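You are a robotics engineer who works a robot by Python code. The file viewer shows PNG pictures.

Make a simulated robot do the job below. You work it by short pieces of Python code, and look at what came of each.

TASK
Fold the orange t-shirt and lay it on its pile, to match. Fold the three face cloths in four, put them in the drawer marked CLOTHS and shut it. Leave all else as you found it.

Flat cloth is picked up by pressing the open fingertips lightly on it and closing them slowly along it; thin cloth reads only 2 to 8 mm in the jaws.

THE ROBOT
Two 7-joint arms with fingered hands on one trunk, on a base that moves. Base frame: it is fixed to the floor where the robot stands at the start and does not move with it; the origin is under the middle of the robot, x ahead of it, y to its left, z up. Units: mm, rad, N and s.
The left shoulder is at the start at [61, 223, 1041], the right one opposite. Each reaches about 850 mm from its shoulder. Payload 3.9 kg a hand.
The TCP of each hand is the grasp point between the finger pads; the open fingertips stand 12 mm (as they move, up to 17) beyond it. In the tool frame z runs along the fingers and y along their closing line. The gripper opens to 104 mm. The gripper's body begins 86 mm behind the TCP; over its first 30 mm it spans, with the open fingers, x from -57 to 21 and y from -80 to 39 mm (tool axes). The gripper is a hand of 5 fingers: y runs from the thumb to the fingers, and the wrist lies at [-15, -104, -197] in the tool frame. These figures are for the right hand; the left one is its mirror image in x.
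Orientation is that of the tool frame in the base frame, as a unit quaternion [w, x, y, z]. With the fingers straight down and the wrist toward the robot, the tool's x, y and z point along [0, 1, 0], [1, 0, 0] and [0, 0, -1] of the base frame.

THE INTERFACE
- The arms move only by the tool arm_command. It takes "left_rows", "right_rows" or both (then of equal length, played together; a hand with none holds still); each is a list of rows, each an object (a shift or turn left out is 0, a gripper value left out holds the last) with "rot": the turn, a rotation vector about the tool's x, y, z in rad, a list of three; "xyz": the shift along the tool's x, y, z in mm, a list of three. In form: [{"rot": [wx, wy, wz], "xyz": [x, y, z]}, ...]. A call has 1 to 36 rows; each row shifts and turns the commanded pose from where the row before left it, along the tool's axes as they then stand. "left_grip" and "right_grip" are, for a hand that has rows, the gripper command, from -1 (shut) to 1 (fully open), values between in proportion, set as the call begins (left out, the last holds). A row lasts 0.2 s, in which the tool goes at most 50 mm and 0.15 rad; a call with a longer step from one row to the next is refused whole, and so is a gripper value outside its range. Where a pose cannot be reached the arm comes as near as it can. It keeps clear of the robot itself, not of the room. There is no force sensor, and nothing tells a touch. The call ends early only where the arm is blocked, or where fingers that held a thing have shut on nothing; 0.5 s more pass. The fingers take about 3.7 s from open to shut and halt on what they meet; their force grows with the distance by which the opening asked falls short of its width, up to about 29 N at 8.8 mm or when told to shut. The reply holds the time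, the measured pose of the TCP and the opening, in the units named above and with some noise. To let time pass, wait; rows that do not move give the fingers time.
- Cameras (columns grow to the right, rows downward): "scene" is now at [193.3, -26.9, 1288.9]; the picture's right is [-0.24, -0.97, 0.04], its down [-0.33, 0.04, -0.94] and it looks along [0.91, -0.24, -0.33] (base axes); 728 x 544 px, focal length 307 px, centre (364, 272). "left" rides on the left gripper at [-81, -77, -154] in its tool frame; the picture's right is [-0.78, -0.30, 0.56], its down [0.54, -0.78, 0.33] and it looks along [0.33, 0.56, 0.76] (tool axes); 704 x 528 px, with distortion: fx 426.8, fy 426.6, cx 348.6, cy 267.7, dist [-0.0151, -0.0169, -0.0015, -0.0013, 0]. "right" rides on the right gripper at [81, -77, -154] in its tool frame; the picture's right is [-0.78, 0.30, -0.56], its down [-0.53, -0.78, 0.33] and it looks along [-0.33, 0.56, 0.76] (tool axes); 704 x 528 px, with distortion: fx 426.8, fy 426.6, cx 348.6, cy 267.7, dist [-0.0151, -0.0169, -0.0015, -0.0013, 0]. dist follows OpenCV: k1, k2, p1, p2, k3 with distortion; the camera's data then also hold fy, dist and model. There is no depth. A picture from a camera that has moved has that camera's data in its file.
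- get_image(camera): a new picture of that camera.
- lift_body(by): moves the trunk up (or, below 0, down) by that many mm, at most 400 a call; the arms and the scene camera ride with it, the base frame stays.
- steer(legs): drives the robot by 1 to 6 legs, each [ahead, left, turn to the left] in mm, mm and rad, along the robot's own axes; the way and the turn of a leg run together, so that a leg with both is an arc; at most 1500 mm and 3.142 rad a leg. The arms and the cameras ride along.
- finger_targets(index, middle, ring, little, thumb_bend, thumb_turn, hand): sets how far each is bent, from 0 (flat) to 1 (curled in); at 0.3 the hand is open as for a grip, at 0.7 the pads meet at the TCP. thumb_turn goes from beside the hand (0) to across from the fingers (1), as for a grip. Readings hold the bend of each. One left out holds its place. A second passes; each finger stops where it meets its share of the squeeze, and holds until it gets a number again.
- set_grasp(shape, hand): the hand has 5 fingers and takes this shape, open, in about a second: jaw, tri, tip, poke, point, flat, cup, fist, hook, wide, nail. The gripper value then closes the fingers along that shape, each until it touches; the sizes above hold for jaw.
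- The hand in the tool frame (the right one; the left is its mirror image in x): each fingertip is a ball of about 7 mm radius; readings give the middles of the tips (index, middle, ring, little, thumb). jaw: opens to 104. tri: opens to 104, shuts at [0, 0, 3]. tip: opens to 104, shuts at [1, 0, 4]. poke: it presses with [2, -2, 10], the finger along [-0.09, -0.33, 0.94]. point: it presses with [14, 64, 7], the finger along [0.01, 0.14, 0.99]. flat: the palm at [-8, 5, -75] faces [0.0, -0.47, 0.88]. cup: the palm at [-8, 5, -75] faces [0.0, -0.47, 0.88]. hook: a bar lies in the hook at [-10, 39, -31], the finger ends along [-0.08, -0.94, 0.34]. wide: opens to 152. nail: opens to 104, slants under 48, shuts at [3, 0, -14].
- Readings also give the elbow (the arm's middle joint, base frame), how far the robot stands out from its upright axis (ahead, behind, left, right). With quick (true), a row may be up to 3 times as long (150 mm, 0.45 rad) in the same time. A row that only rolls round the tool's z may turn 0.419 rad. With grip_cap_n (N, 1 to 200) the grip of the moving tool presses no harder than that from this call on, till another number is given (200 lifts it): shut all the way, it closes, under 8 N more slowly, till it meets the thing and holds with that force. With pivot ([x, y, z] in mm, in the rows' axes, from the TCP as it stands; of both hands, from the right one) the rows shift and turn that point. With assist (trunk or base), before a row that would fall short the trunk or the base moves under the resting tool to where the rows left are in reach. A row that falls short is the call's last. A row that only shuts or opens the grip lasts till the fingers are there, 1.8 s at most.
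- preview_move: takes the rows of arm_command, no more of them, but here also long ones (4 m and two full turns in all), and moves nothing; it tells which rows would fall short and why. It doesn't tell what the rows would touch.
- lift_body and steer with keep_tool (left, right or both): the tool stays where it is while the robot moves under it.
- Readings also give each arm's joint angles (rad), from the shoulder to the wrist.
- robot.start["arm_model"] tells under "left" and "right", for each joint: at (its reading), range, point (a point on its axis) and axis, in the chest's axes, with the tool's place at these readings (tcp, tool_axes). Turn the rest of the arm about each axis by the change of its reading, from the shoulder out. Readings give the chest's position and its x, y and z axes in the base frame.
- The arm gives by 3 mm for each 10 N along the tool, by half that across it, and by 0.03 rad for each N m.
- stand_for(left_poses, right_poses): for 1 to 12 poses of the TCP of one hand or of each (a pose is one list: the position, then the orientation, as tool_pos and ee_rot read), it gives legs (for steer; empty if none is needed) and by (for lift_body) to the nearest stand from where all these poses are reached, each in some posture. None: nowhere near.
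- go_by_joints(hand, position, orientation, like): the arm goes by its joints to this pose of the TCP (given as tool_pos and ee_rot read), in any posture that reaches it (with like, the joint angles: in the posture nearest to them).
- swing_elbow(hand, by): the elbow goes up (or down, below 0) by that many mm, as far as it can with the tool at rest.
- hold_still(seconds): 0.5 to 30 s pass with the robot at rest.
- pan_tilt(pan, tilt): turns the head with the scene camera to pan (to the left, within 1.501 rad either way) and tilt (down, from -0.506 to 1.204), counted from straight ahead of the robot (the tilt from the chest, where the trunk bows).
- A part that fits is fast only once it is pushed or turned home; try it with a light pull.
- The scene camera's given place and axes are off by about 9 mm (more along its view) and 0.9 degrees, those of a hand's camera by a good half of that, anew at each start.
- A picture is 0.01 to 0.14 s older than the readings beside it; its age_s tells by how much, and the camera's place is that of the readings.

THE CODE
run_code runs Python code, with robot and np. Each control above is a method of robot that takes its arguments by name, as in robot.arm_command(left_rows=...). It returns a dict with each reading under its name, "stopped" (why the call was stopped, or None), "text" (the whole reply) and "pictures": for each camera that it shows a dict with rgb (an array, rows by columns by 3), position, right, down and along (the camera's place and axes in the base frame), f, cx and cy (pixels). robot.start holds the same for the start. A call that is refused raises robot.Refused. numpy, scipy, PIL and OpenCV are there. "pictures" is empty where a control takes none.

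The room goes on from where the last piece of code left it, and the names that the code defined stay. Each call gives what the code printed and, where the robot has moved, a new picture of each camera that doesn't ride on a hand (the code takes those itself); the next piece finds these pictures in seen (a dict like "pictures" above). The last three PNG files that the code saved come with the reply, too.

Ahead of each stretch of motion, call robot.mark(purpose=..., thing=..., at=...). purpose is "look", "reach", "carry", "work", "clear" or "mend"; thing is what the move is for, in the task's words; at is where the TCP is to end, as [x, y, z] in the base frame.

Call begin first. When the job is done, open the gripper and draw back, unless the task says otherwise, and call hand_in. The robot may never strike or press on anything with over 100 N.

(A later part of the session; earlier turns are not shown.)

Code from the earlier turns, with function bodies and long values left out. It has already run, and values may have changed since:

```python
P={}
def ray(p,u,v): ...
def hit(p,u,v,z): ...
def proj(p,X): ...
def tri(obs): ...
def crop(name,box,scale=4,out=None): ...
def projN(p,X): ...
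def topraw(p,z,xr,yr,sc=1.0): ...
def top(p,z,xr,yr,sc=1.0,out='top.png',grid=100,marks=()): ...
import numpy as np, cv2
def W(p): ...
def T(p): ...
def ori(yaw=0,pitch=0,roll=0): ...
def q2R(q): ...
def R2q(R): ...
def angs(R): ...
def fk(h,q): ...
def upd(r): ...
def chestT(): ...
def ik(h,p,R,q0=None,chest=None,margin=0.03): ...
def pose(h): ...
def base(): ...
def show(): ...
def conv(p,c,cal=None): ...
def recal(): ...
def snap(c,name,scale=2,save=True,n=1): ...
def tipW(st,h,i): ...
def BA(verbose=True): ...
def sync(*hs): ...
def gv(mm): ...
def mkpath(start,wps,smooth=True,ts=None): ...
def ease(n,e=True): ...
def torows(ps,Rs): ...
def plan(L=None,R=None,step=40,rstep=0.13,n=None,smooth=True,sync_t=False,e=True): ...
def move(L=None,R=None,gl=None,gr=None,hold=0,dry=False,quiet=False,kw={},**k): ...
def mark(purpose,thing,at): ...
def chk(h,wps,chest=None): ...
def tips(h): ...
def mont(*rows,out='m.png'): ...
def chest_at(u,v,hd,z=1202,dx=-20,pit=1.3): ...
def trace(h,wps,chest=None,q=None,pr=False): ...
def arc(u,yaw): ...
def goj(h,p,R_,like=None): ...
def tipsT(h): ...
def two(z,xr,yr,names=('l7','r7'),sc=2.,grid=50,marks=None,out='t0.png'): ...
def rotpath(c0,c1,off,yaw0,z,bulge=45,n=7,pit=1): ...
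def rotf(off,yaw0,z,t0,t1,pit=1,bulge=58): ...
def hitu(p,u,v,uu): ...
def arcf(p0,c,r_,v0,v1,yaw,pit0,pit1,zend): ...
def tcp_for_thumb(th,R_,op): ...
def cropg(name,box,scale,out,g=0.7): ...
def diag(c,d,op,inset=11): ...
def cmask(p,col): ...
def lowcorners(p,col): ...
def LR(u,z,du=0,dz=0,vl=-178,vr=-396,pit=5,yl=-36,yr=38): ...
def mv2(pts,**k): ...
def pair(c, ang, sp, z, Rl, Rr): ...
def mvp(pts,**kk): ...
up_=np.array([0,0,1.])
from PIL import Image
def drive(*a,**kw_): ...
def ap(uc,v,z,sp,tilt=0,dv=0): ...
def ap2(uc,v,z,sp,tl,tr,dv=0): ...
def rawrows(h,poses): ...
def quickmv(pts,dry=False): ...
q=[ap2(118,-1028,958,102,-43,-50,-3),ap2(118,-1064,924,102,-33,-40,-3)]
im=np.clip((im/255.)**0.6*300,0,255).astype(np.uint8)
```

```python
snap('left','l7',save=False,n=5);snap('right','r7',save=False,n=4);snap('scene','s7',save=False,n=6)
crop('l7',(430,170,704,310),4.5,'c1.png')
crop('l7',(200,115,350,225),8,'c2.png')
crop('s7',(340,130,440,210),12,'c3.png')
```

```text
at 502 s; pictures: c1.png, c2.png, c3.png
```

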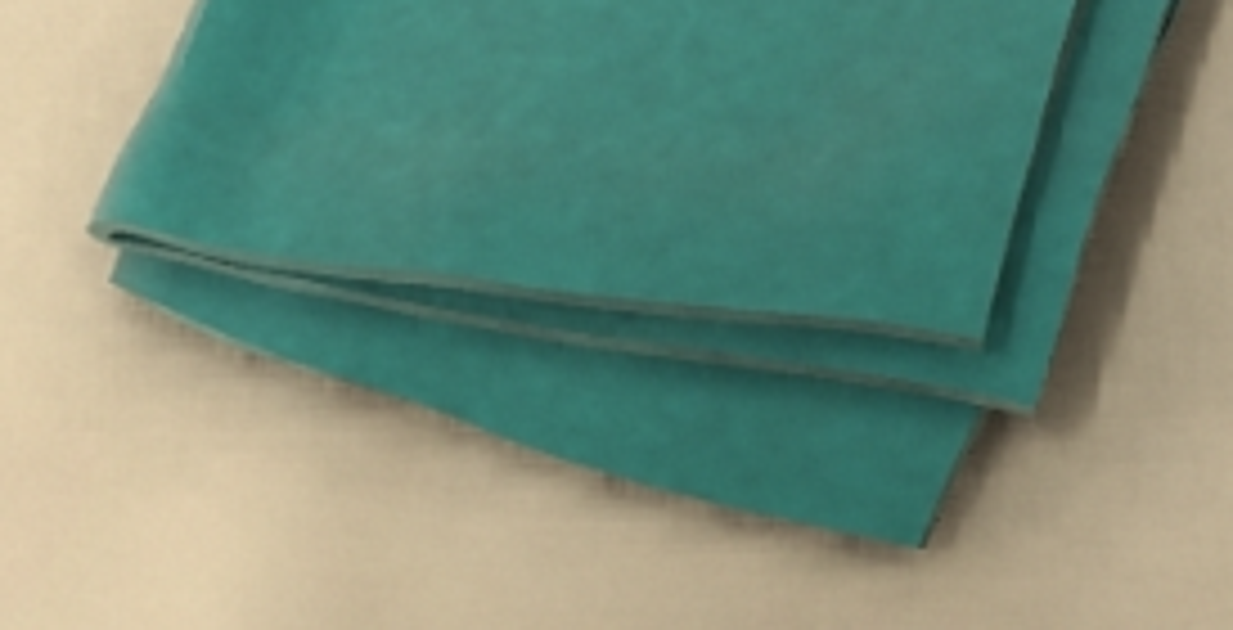

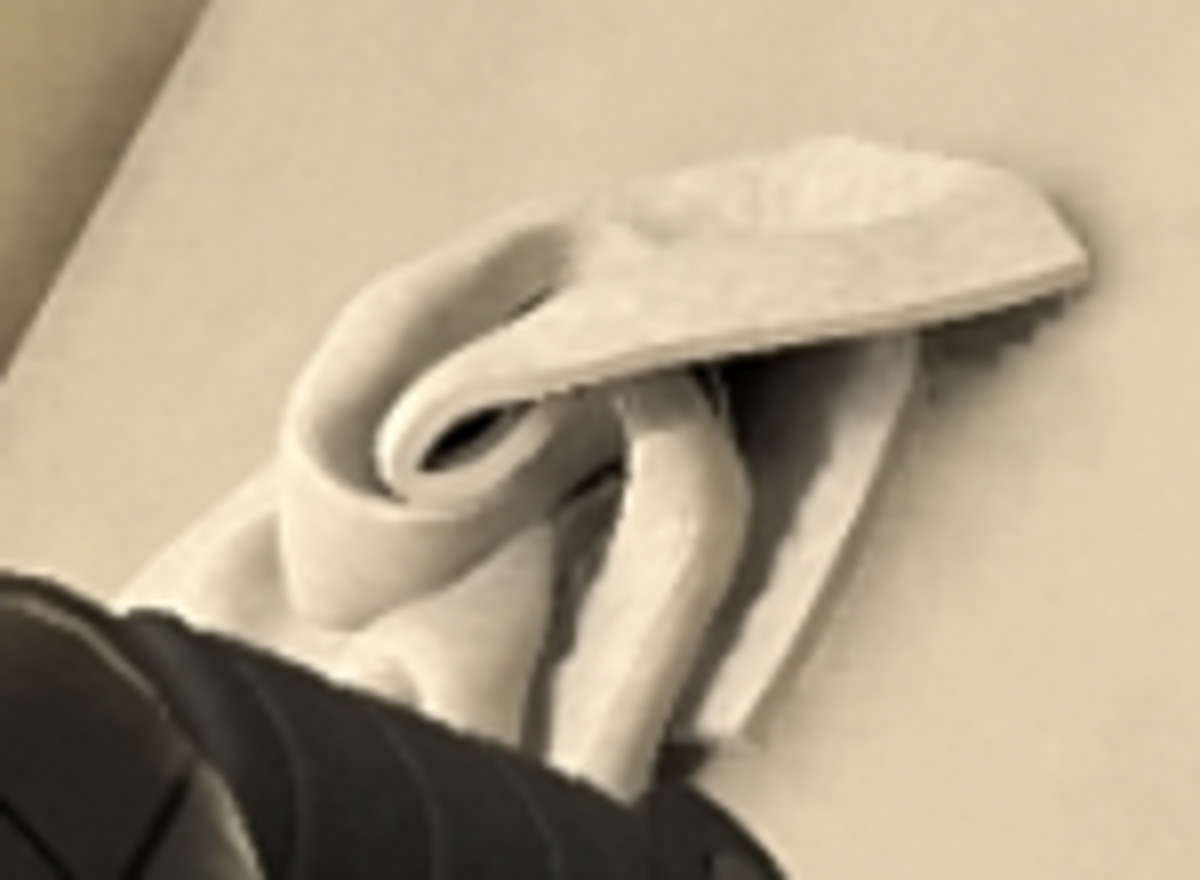

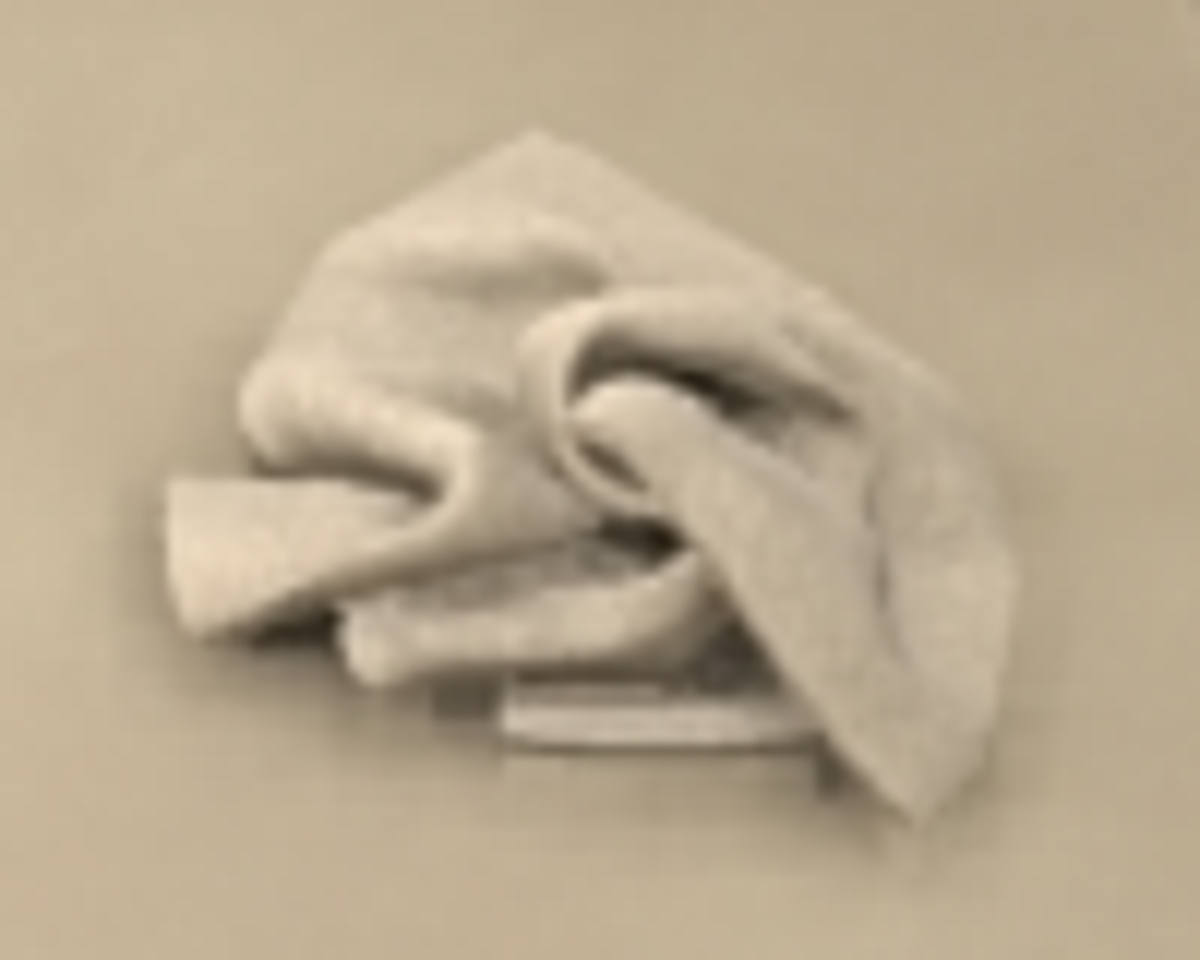

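```python
mark('reach','white face cloth: near corner',(448,-1096,852))
aR=[((290,-1150,975),ori(15,8)),((400,-1105,915),ori(0,5))]
aL=[((190,-870,1000),ori(-38,8)),((260,-900,985),ori(-30,8))]
chk('right',aR+[((450,-1096,851),ori(0,2.6))]);chk('left',aL+[((420,-1070,851),ori(-10,2))])
move(L=aL,R=aR,step=45)
snap('left','l7',save=False,n=3);snap('right','r7',save=False,n=3)
mont(('l7','r7'))
crop('r7',(120,60,480,420),3,'c1.png')
two(850,(380,700),(-1170,-900),sc=2.5)
```

```text
right [  290 -1150   975] [15.  8. -0.] e 0.0 0.000 [1.04, 0.79, -0.95, 1.74, 0.85, -1.14, 0.53]
right [  400 -1105   915] [0. 5. 0.] e 0.0 0.000 [1.15, 0.38, -1.04, 1.12, 0.62, -1.08, 0.67]
right [  450 -1096   851] [0.  2.6 0. ] e 0.0 0.000 [1.23, 0.07, -1.01, 0.41, 0.71, -0.78, 0.37]
left [ 190 -870 1000] [-38.   8.   0.] e 0.0 0.000 [1.33, 0.8, -1.33, 2.06, 0.97, -1.06, 0.69]
left [ 260 -900  985] [-30.   8.   0.] e 0.0 0.000 [1.33, 0.6, -1.35, 1.79, 0.87, -1.08, 0.76]
left [  420 -1070   851] [-10.   2.   0.] e 32.6 0.056 [1.31, -0.37, -1.57, 0.21, 0.98, -0.7, 0.69]
left 8 rows [ 260.5 -899.7  985.5] [-29.9   8.1   0.1] err [0.5 0.3 0.5] open 44.2
right 8 rows [  402.3 -1104.8   914.9] [-0.2  5.2 -0.2] err [ 2.3  0.2 -0.1] open 43.6
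at 505 s; pictures: scene, m.png, c1.png, t0.png
```

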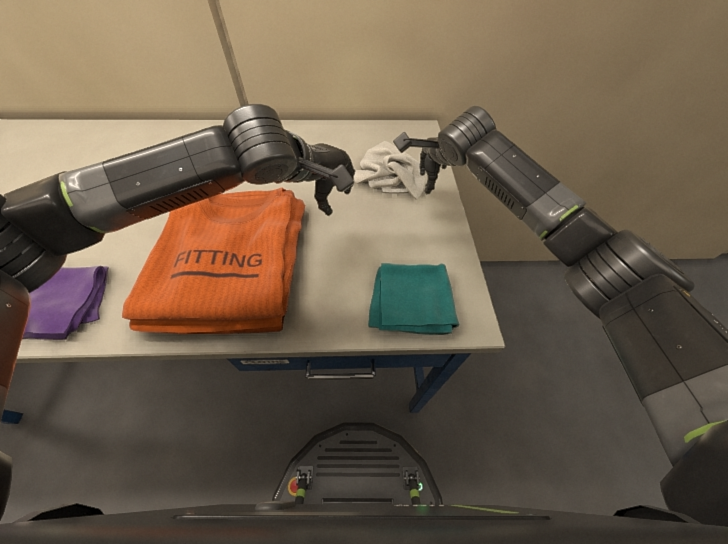

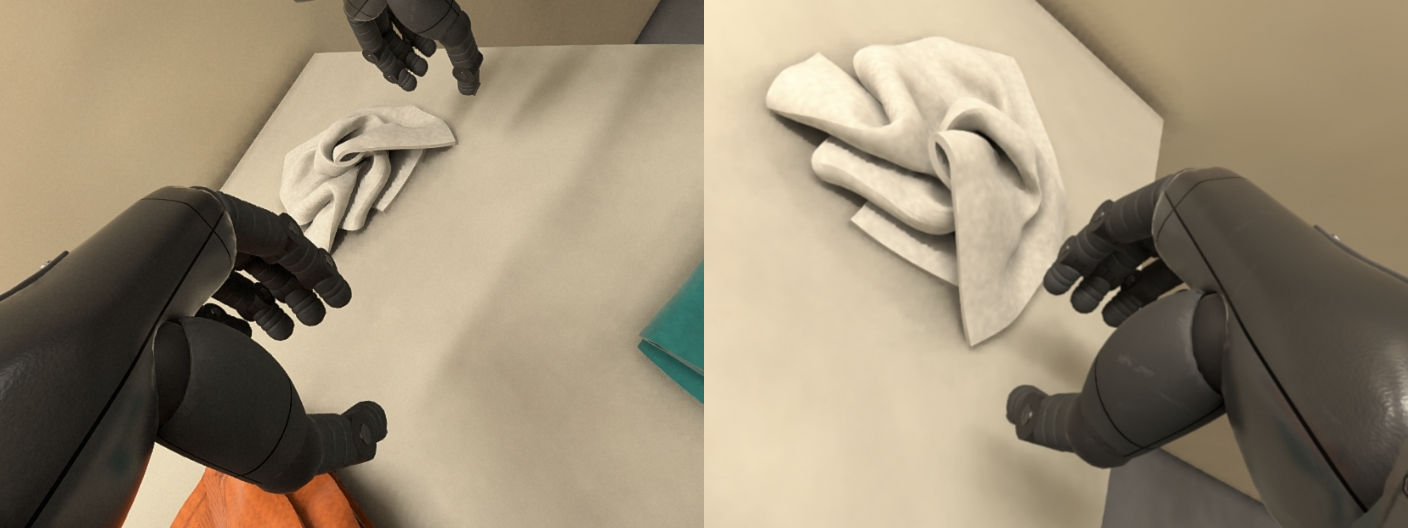

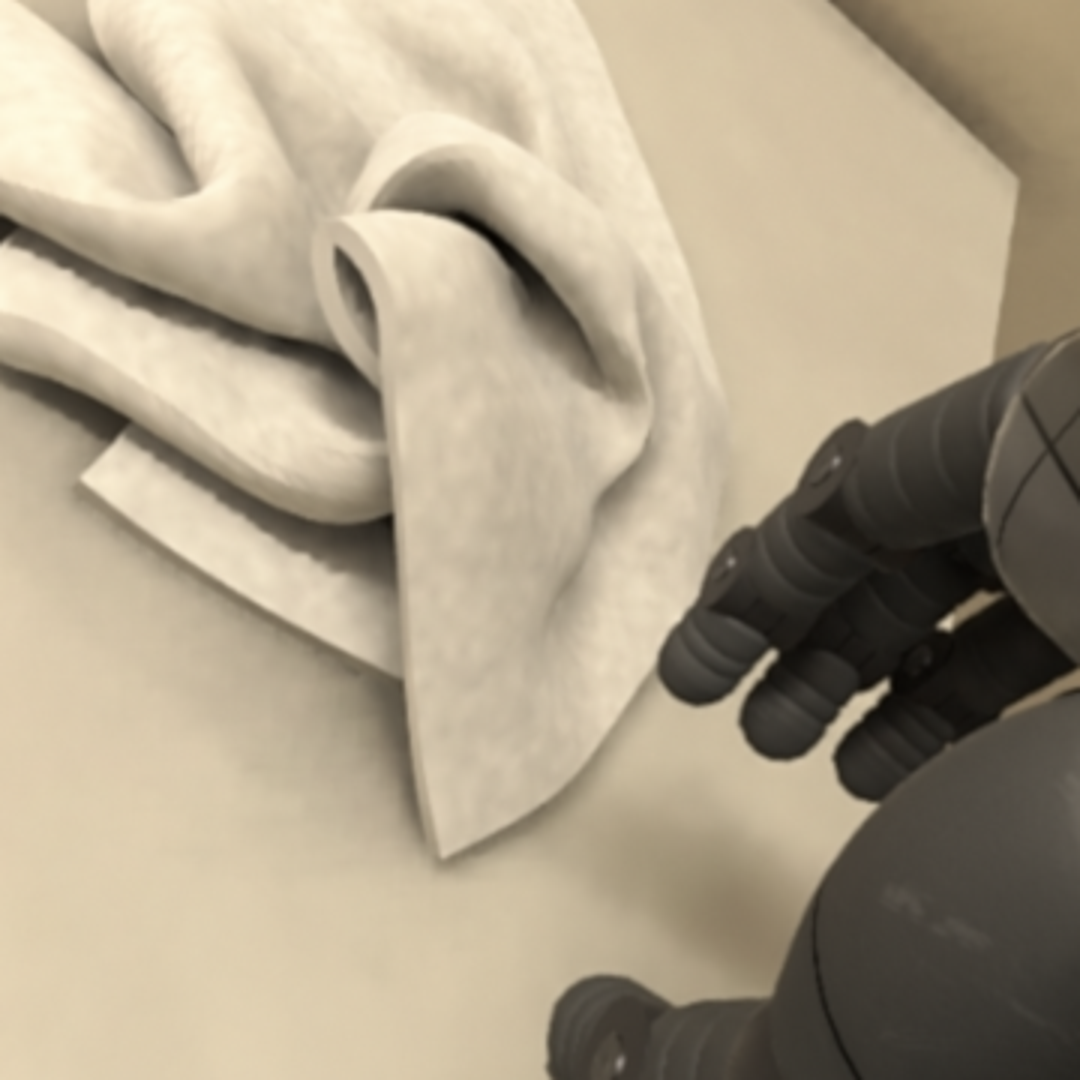

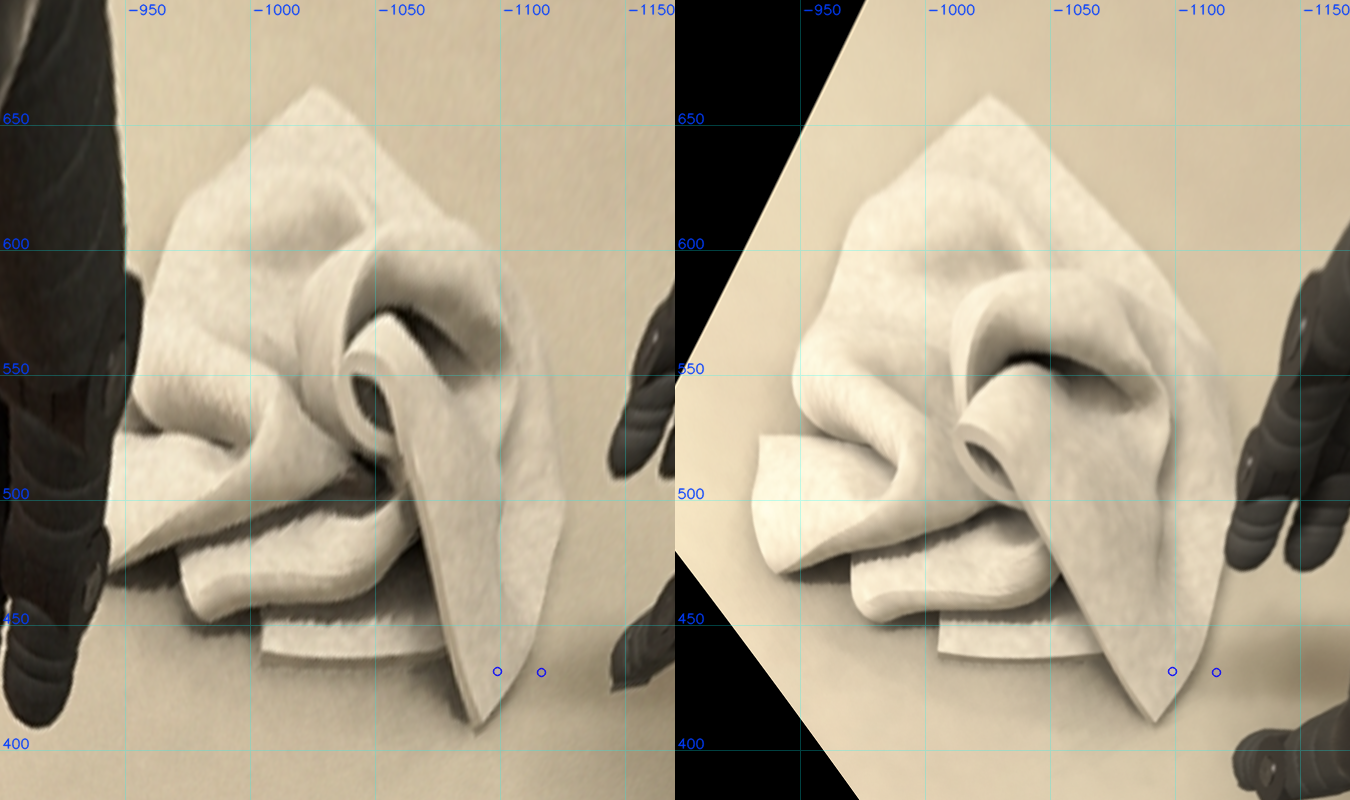

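```python
Rr=ori(-15,2.6)
pr=tcp_for_thumb(np.array([423,-1095.5,851.]),Rr,42);pr[2]=850.6;pr[0]-=1.5;print(pr)
chk('right',[(pr,Rr)])
move(R=[(pr+up_*30,Rr),(pr+up_*12,Rr),(pr,Rr)],gr=42,step=22)
print(tipsT('right'))
snap('right','r8',save=False)
dr=np.array([np.cos(np.radians(-15)),np.sin(np.radians(-15)),0])
move(R=[(pr+dr*4,Rr)],gr=0,n=7,e=False,hold=3)
mark('carry','white face cloth',(235,-1100,935))
move(R=[(pr+[-15,0,35],ori(-8,4)),((370,-1105,915),ori(10,5))],step=22)
snap('left','l7',save=False);snap('right','r7',save=False)
mont(('r8','r7'),('l7','l7'))
```

```text
[  448.4 -1102.7   850.6]
right [  448.4 -1102.7   850.6] [-15.    2.6   0. ] e 0.0 0.000 [1.23, 0.05, -1.05, 0.44, 0.51, -0.89, 0.77]
right 6 rows [  450.9 -1100.9   854.8] [-14.9   2.5   0.1] err [2.5 1.8 4.2] open 42.8
[[  479.5 -1101.5   852.1]
 [  475.5 -1119.    852.4]
 [  470.7 -1136.1   856.2]
 [  468.7 -1150.2   869.2]
 [  423.4 -1093.2   851.5]]
right 10 rows [  455.3 -1102.1   854.5] [-14.9   2.7   0.1] err [3.1 1.7 3.9] open 0.0
right 8 rows [  371.8 -1104.6   914.5] [ 9.9  4.9 -0.1] err [ 1.8  0.4 -0.5] open 0.0
at 512 s; pictures: scene, m.png
```

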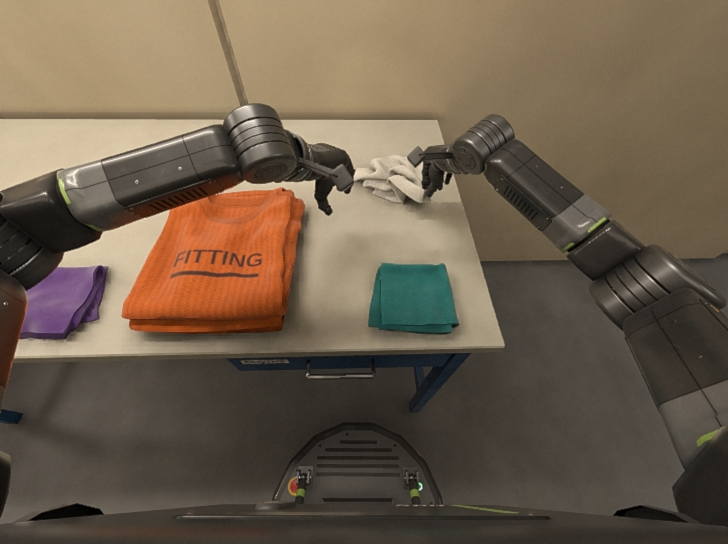

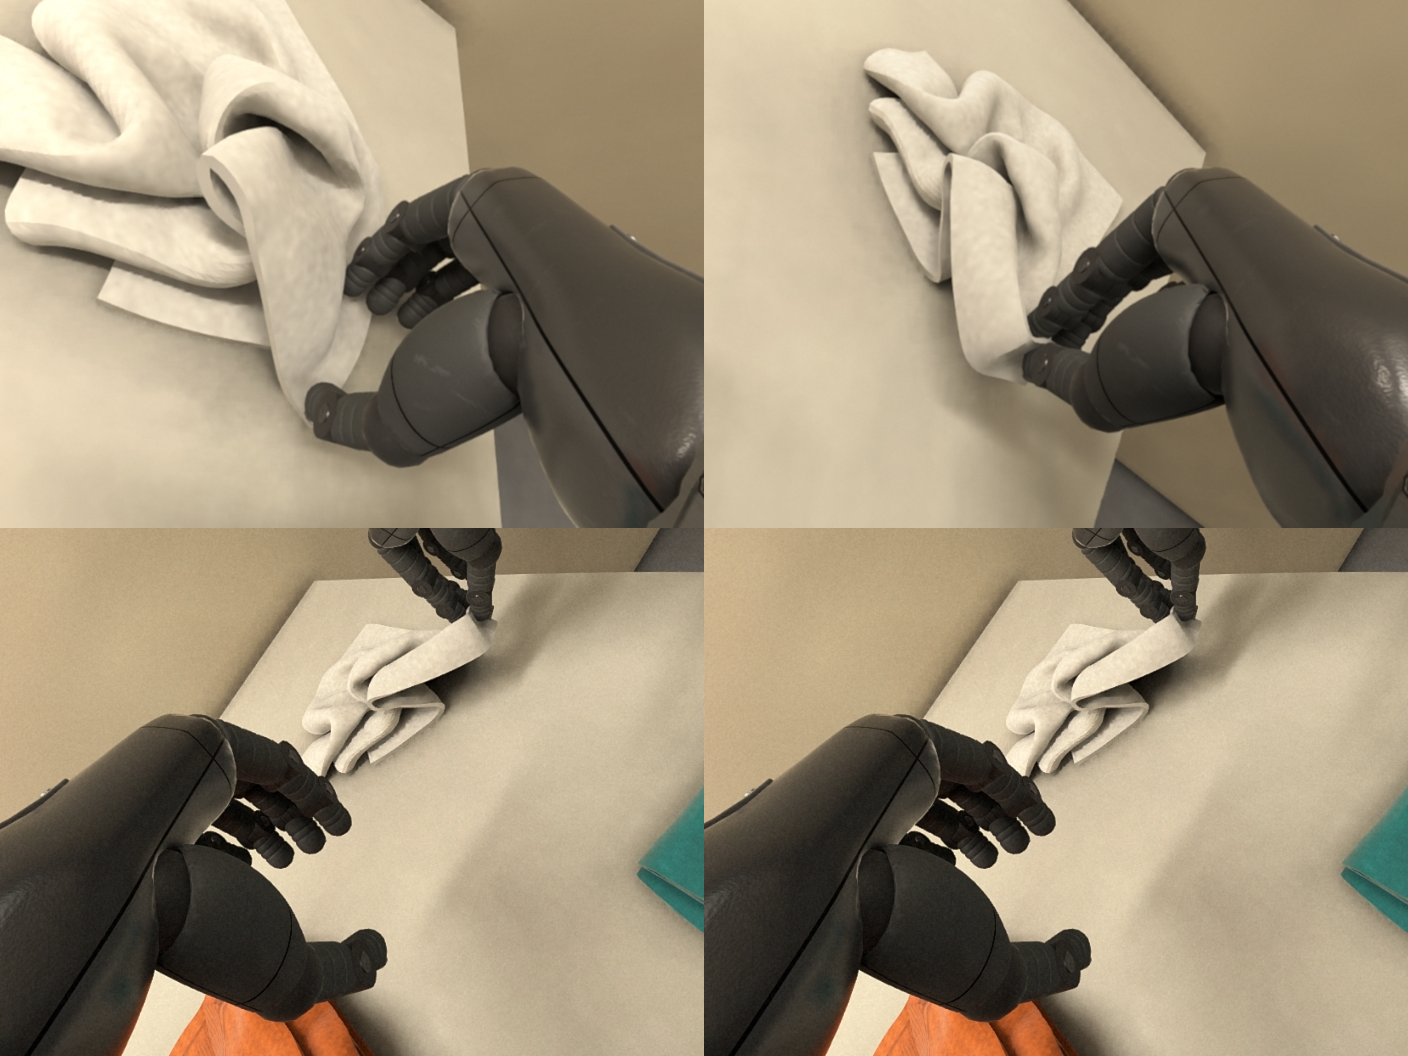

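```python
move(R=[((280,-1095,935),ori(40,6)),((195,-1085,945),ori(62,8))],L=[((285,-910,985),ori(-22,6)),((320,-930,970),ori(-15,5))],step=30)
snap('left','l7',save=False,n=2);snap('right','r7',save=False,n=2);snap('scene','s7',save=False,n=3)
mont(('l7','r7'))
two(847,(180,520),(-1170,-880),sc=2.3)
```

```text
left 9 rows [ 319.2 -929.2  970.9] [-14.9   5.1  -0. ] err [-0.8  0.8  0.9] open 44.2
right 9 rows [  196.9 -1083.7   945. ] [61.6  7.8 -0. ] err [1.9 1.3 0. ] open 0.0
at 515 s; pictures: scene, m.png, t0.png
```

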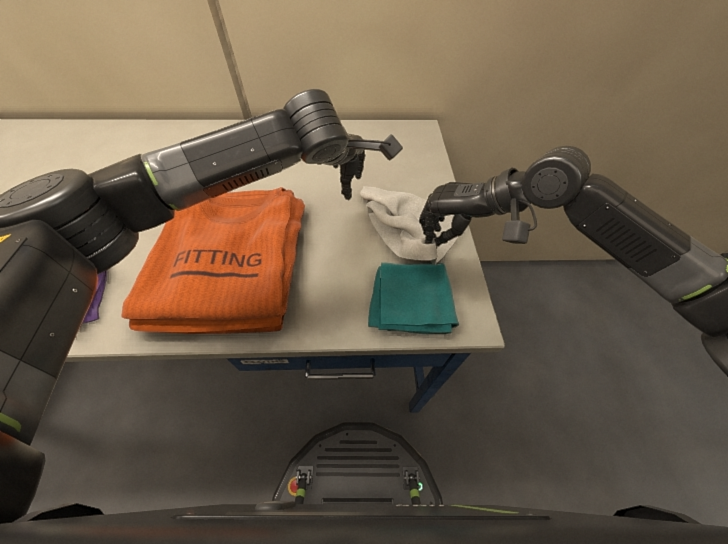

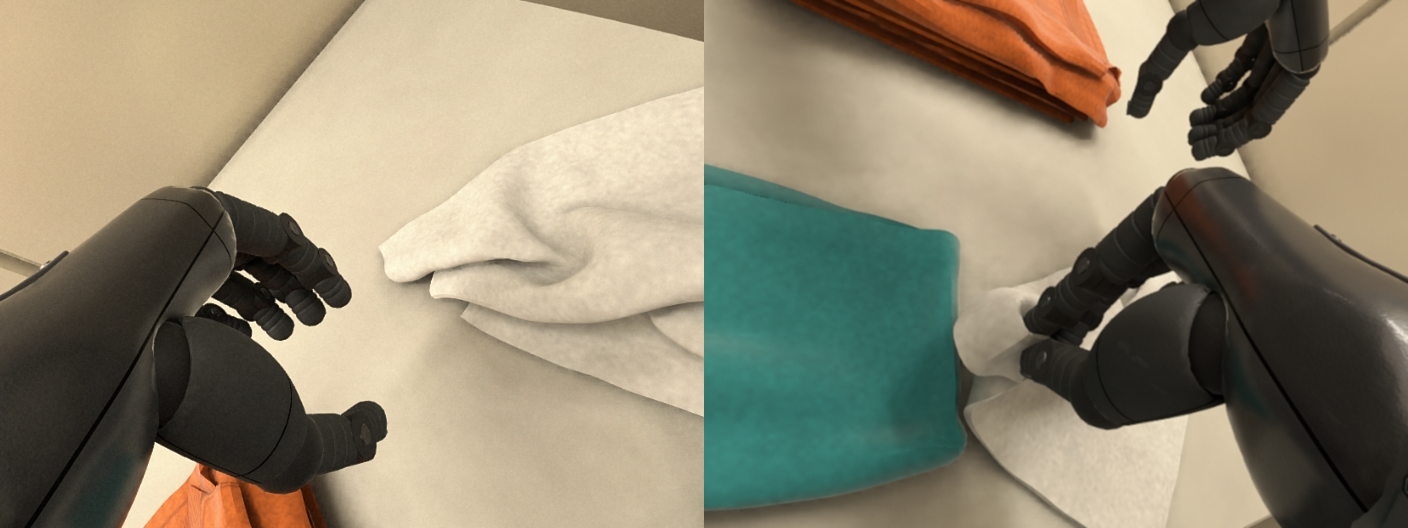

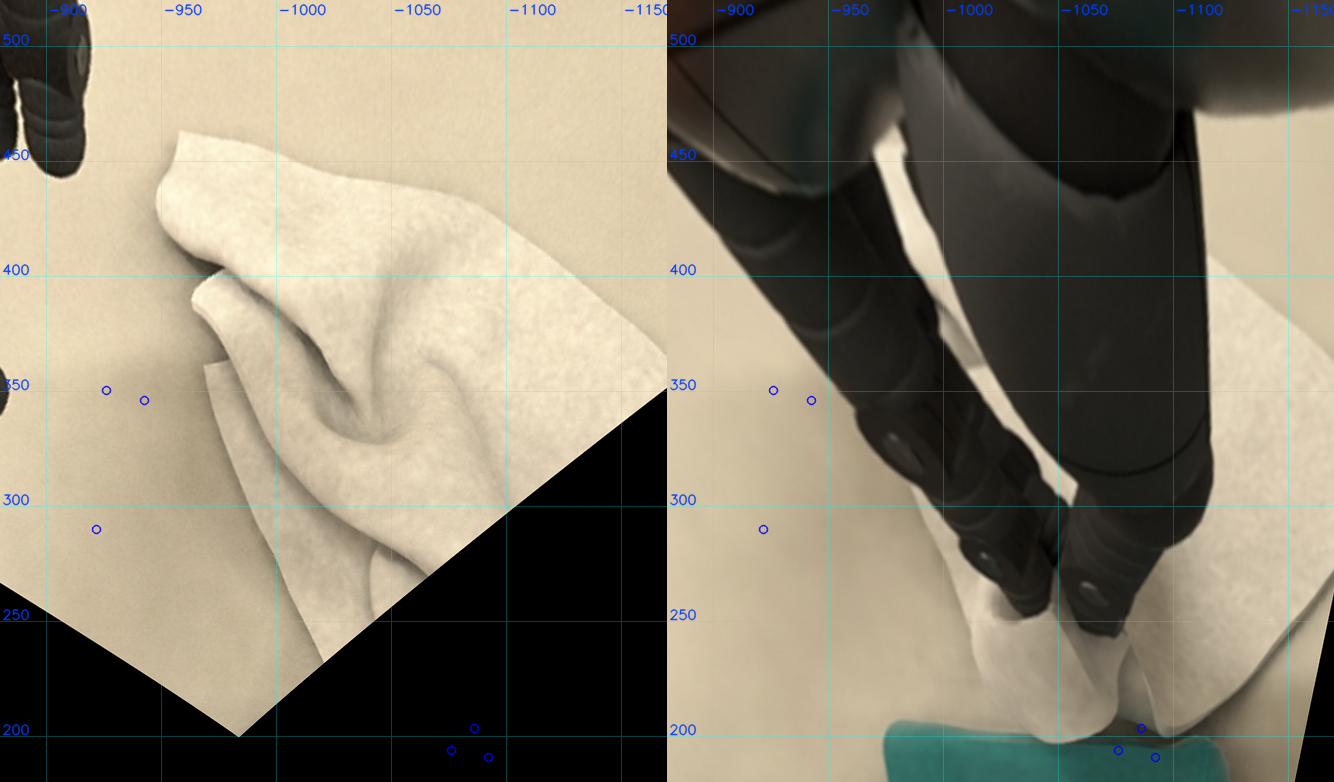

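```python
mark('work','white face cloth: free the second corner',(160,-1120,1020))
move(R=[((158,-1122,1022),ori(55,10))],L=[((290,-915,965),ori(-25,5))],step=25)
snap('left','l7',save=False,n=2);snap('right','r7',save=False,n=2);snap('scene','s7',save=False,n=3)
mont(('l7','r7'))
two(847,(180,520),(-1170,-880),sc=2.3,names=('l7','s7'))
```

```text
left 5 rows [ 289.9 -915.   965.7] [-24.7   5.2  -0. ] err [-0.1  0.   0.7] open 44.2
right 5 rows [  159.8 -1120.9  1022.5] [54.9  9.8  0.1] err [1.8 1.1 0.5] open 0.0
at 517 s; pictures: scene, m.png, t0.png
```

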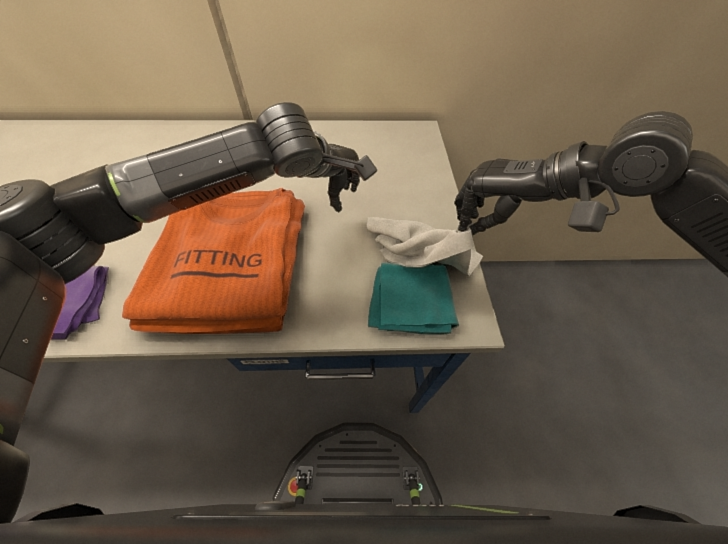

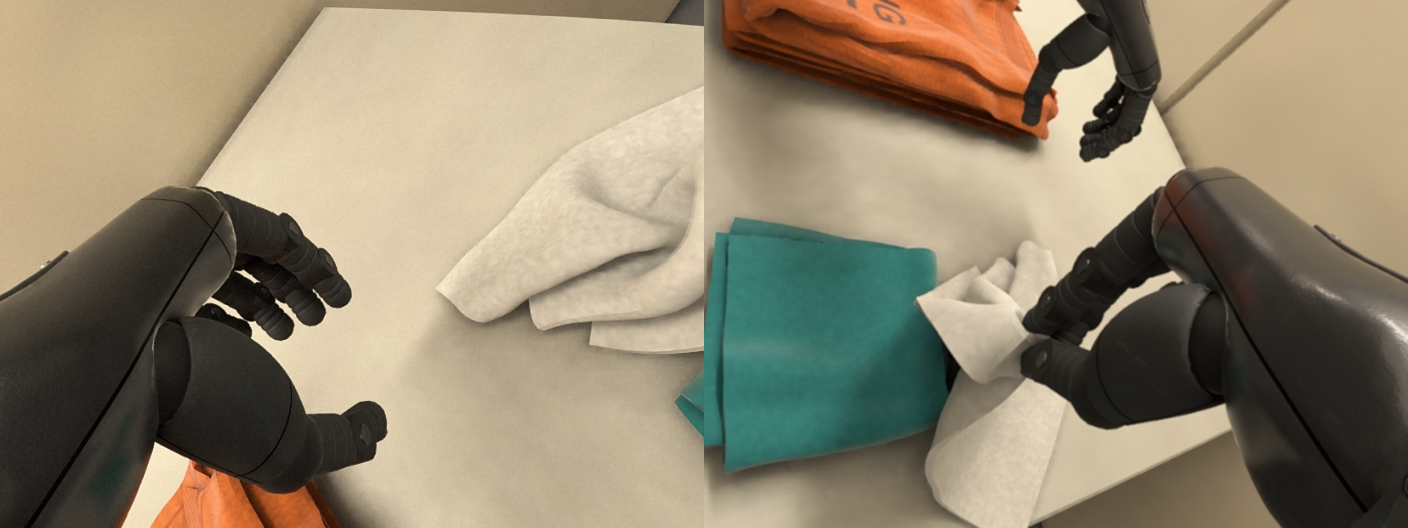

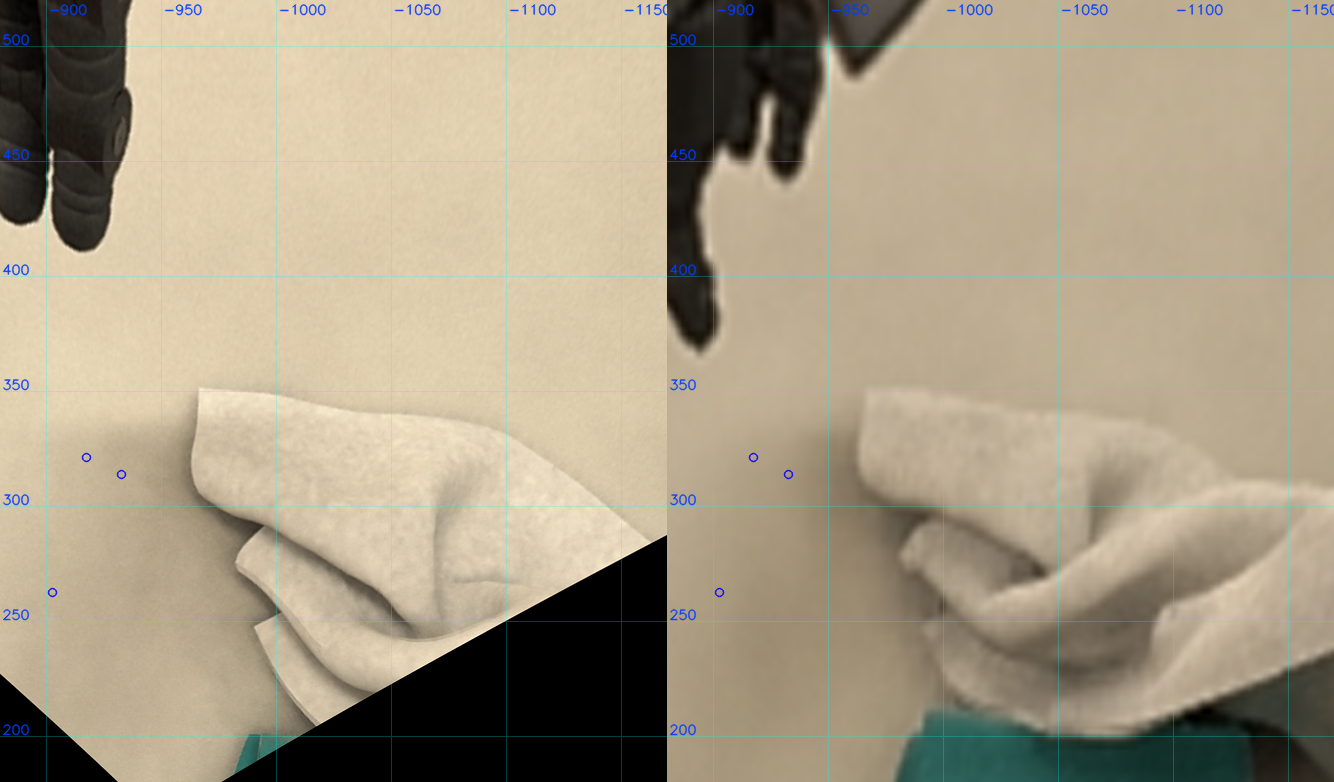

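```python
mark('carry','white face cloth: hang it from one corner',(250,-1030,1270))
aR=[((250,-1100,1090),ori(52,15)),((265,-1060,1200),ori(50,25)),((235,-1030,1290),ori(48,38))]
aL=[((230,-870,985),ori(-35,15)),((170,-820,1010),ori(-50,30))]
chk('right',aR);chk('left',aL)
move(R=aR,L=aL,step=35)
robot.hold_still(seconds=0.5) if False else None
snap('left','l7',save=False);snap('right','r7',save=False);snap('scene','s7',save=True,n=1)
mont(('l7','r7'))
```

```text
right [  250 -1100  1090] [52. 15. -0.] e 0.0 0.000 [1.19, 0.82, -0.84, 1.72, 1.51, -1.13, -0.18]
right [  265 -1060  1200] [50. 25.  0.] e 0.0 0.000 [1.36, 0.72, -0.78, 1.69, 1.49, -1.13, -0.04]
right [  235 -1030  1290] [48. 38. -0.] e 0.0 0.000 [1.41, 0.72, -0.7, 1.83, 1.39, -1.04, 0.18]
left [ 230 -870  985] [-35.  15.   0.] e 0.0 0.000 [1.27, 0.8, -1.35, 1.99, 0.79, -0.91, 0.75]
left [ 170 -820 1010] [-50.  30.  -0.] e 0.0 0.000 [1.25, 1.19, -1.44, 2.18, 0.96, -0.35, 0.43]
left 13 rows [ 169.6 -820.4 1010.6] [-49.7  29.9  -0.3] err [-0.4 -0.4  0.6] open 44.2
right 13 rows [  236.5 -1027.8  1290.1] [48.  37.8  0. ] err [1.5 2.2 0.1] open 0.0
at 522 s; pictures: scene, s7.png, m.png
```

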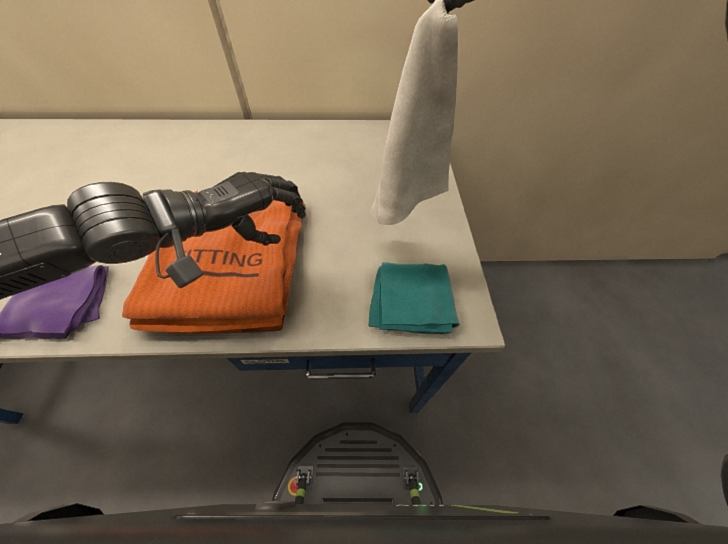

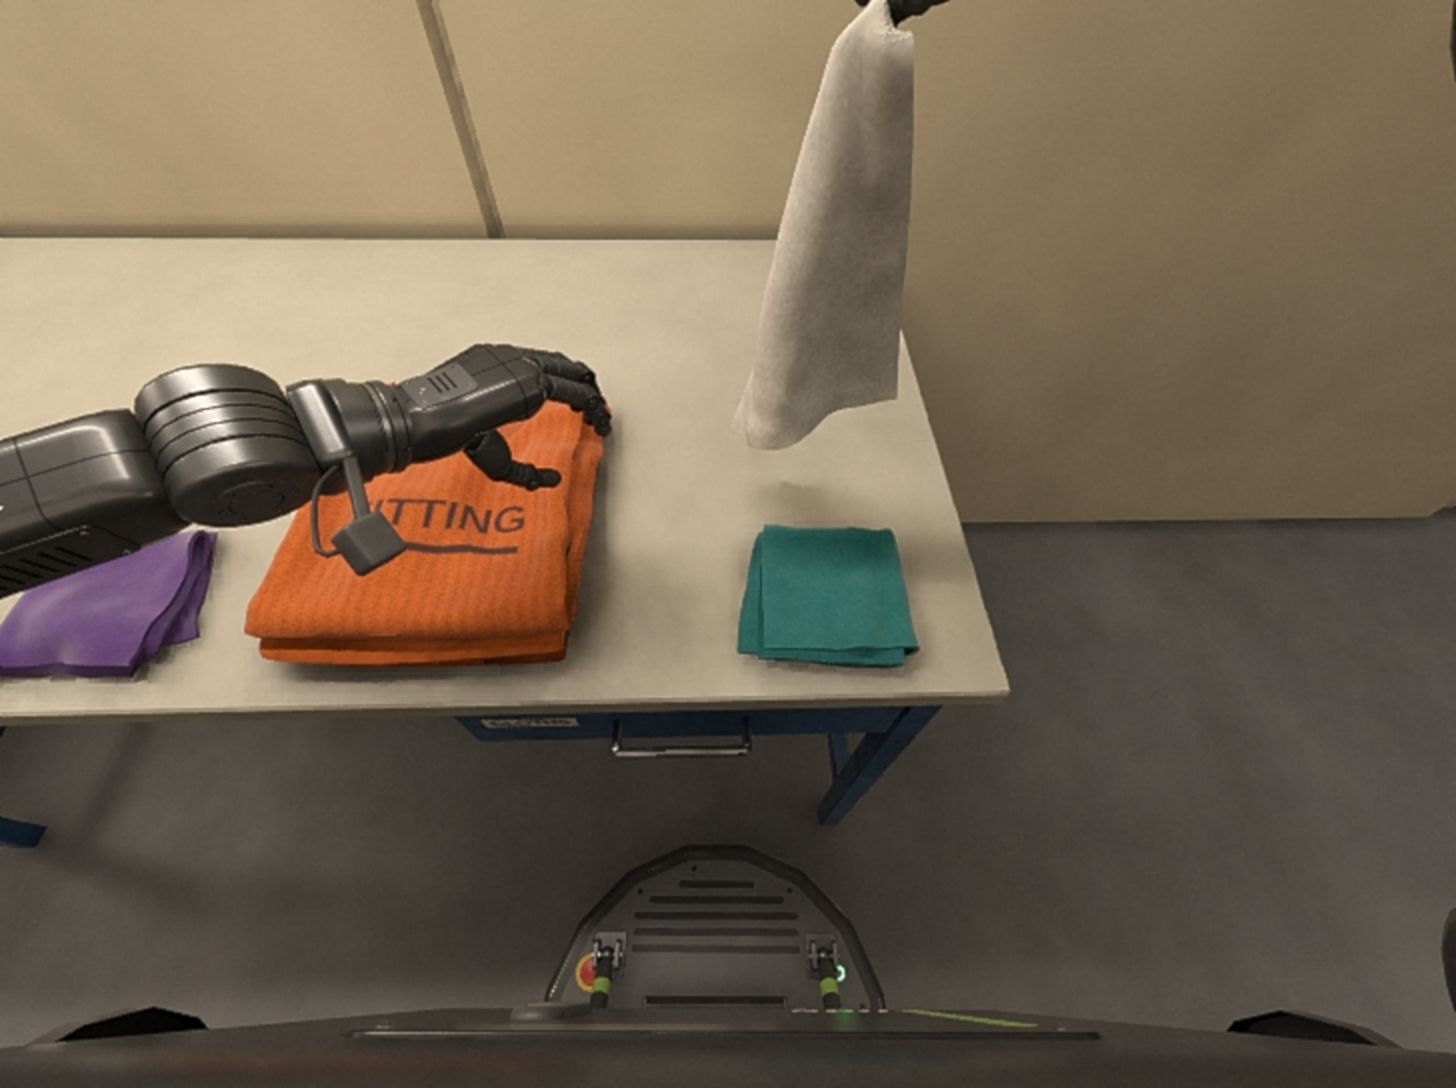

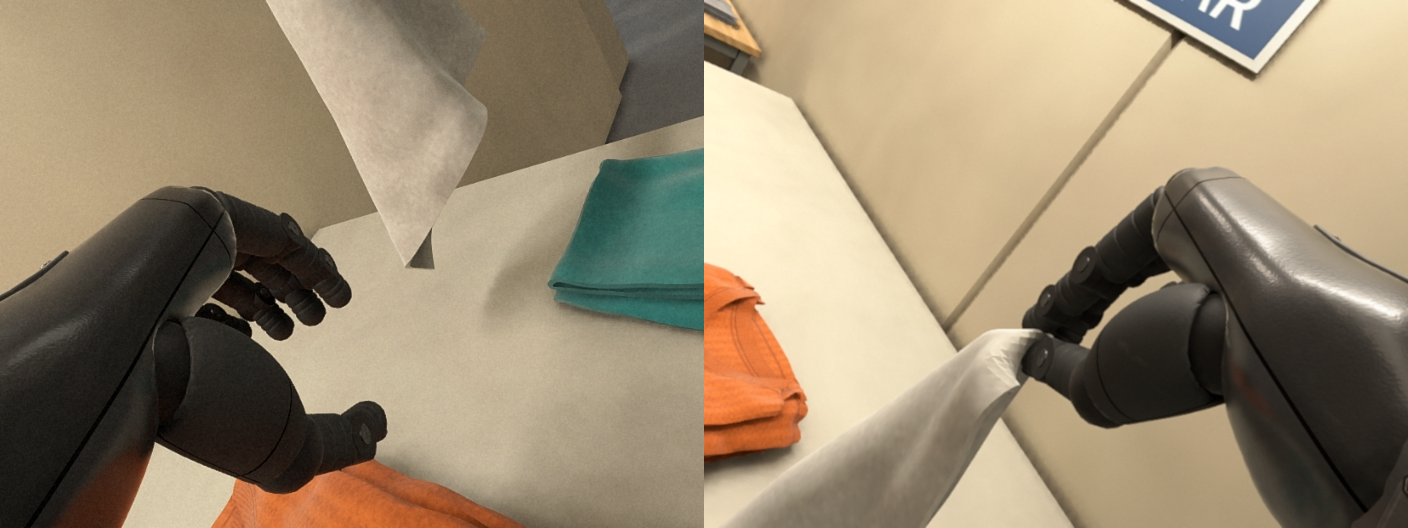

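```python
snap('left','l7',save=False);snap('scene','s7',save=False)
crop('s7',(350,100,480,250),6,'c1.png')
print(tri([(P['s7'],367,213),(P['l7'],407,267)]))
for y_,p_ in [(-30,25),(-50,25),(-70,25),(-70,10),(-70,0),(-85,10),(-70,-15)]:
    for pos in [(250,-985,1275),(220,-1020,1275)]:
        chk('right',[((236,-1020,1285),ori(10,30)),((240,-1000,1280),ori((10+y_)/2,p_)),(pos,ori(y_,p_))][-3:]) if False else None
        print(y_,p_,pos,end=' ');r=trace('right',[((236,-1020,1285),ori(10,30)),(pos,ori(y_,p_))]);print(r if not isinstance(r,tuple) else [np.round(x,2) for x in r])
```

```text
(array([ 284.6, -959.2,  927.4]), [3.0003914030087806, 3.000391403008758])
-30 25 (250, -985, 1275) [np.float64(0.0), np.float64(0.03)]
-30 25 (220, -1020, 1275) [np.float64(0.0), np.float64(0.03)]
-50 25 (250, -985, 1275) [np.float64(0.0), np.float64(0.03)]
-50 25 (220, -1020, 1275) [np.float64(0.0), np.float64(0.03)]
-70 25 (250, -985, 1275) [np.float64(0.0), np.float64(0.03)]
-70 25 (220, -1020, 1275) [np.float64(0.0), np.float64(0.03)]
-70 10 (250, -985, 1275) [np.float64(0.0), np.float64(0.03)]
-70 10 (220, -1020, 1275) [np.float64(0.0), np.float64(0.03)]
-70 0 (250, -985, 1275) [np.float64(0.0), np.float64(0.03)]
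-70 0 (220, -1020, 1275) [np.float64(0.0), np.float64(0.03)]
-85 10 (250, -985, 1275) [np.float64(15.3), np.float64(0.03)]
-85 10 (220, -1020, 1275) [np.float64(0.0), np.float64(0.03)]
-70 -15 (250, -985, 1275) [np.float64(0.0), np.float64(0.03)]
-70 -15 (220, -1020, 1275) [np.float64(0.0), np.float64(0.03)]
at 525 s; pictures: c1.png
```

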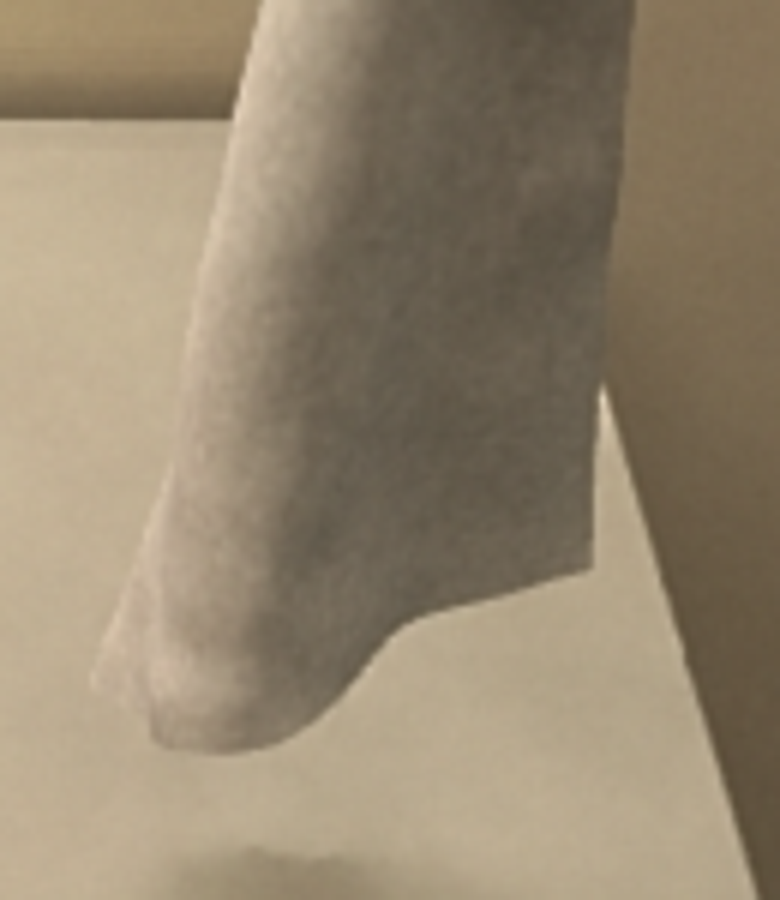

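```python
def shake(psi,down):
    a=np.radians(psi);d=np.radians(down)
    z=np.array([np.cos(a)*np.cos(d),np.sin(a)*np.cos(d),-np.sin(d)]);y=np.array([-np.sin(a),np.cos(a),0]);x=np.cross(y,z)
    return np.column_stack([x,y,z])
print(np.round(ori(0,0),2))
for psi,dn in [(-40,30),(-55,30),(-40,45),(-60,45),(-30,15)]:
    print(psi,dn,trace('left',[((130,-850,1050),shake(psi,dn)),((200,-935,1025),shake(psi,dn))]))
chk('left',[((130,-850,1050),shake(-50,35)),((200,-935,1025),shake(-50,35)),((190,-860,1130),ori(-20,20,-30)),((170,-830,1215),ori(-20,20))])
```

```text
[[ 0.  1.  0.]
 [ 1.  0.  0.]
 [ 0.  0. -1.]]
-40 30 (np.float64(24.8), np.float64(0.03))
-55 30 (np.float64(29.8), np.float64(0.03))
-40 45 (np.float64(5.0), np.float64(0.03))
-60 45 (np.float64(13.9), np.float64(0.03))
-30 15 (np.float64(3.5), np.float64(0.03))
left [ 130 -850 1050] [ 40.  -0. -55.] e 26.6 0.018 [1.6, 0.79, -1.81, 2.48, 0.31, -1.54, 2.89]
left [ 200 -935 1025] [ 40.  -0. -55.] e 0.0 0.000 [1.54, 0.51, -1.8, 2.21, 0.29, -1.53, 2.92]
left [ 190 -860 1130] [-20.  20. -30.] e 0.0 0.000 [1.88, 1.04, -1.75, 2.13, 1.21, -0.52, 1.14]
left [ 170 -830 1215] [-20.  20.   0.] e 0.0 0.000 [2.27, 0.89, -1.73, 2.2, 1.25, -1.11, 1.15]
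at 525 s; pictures: none, as the robot has not moved
```

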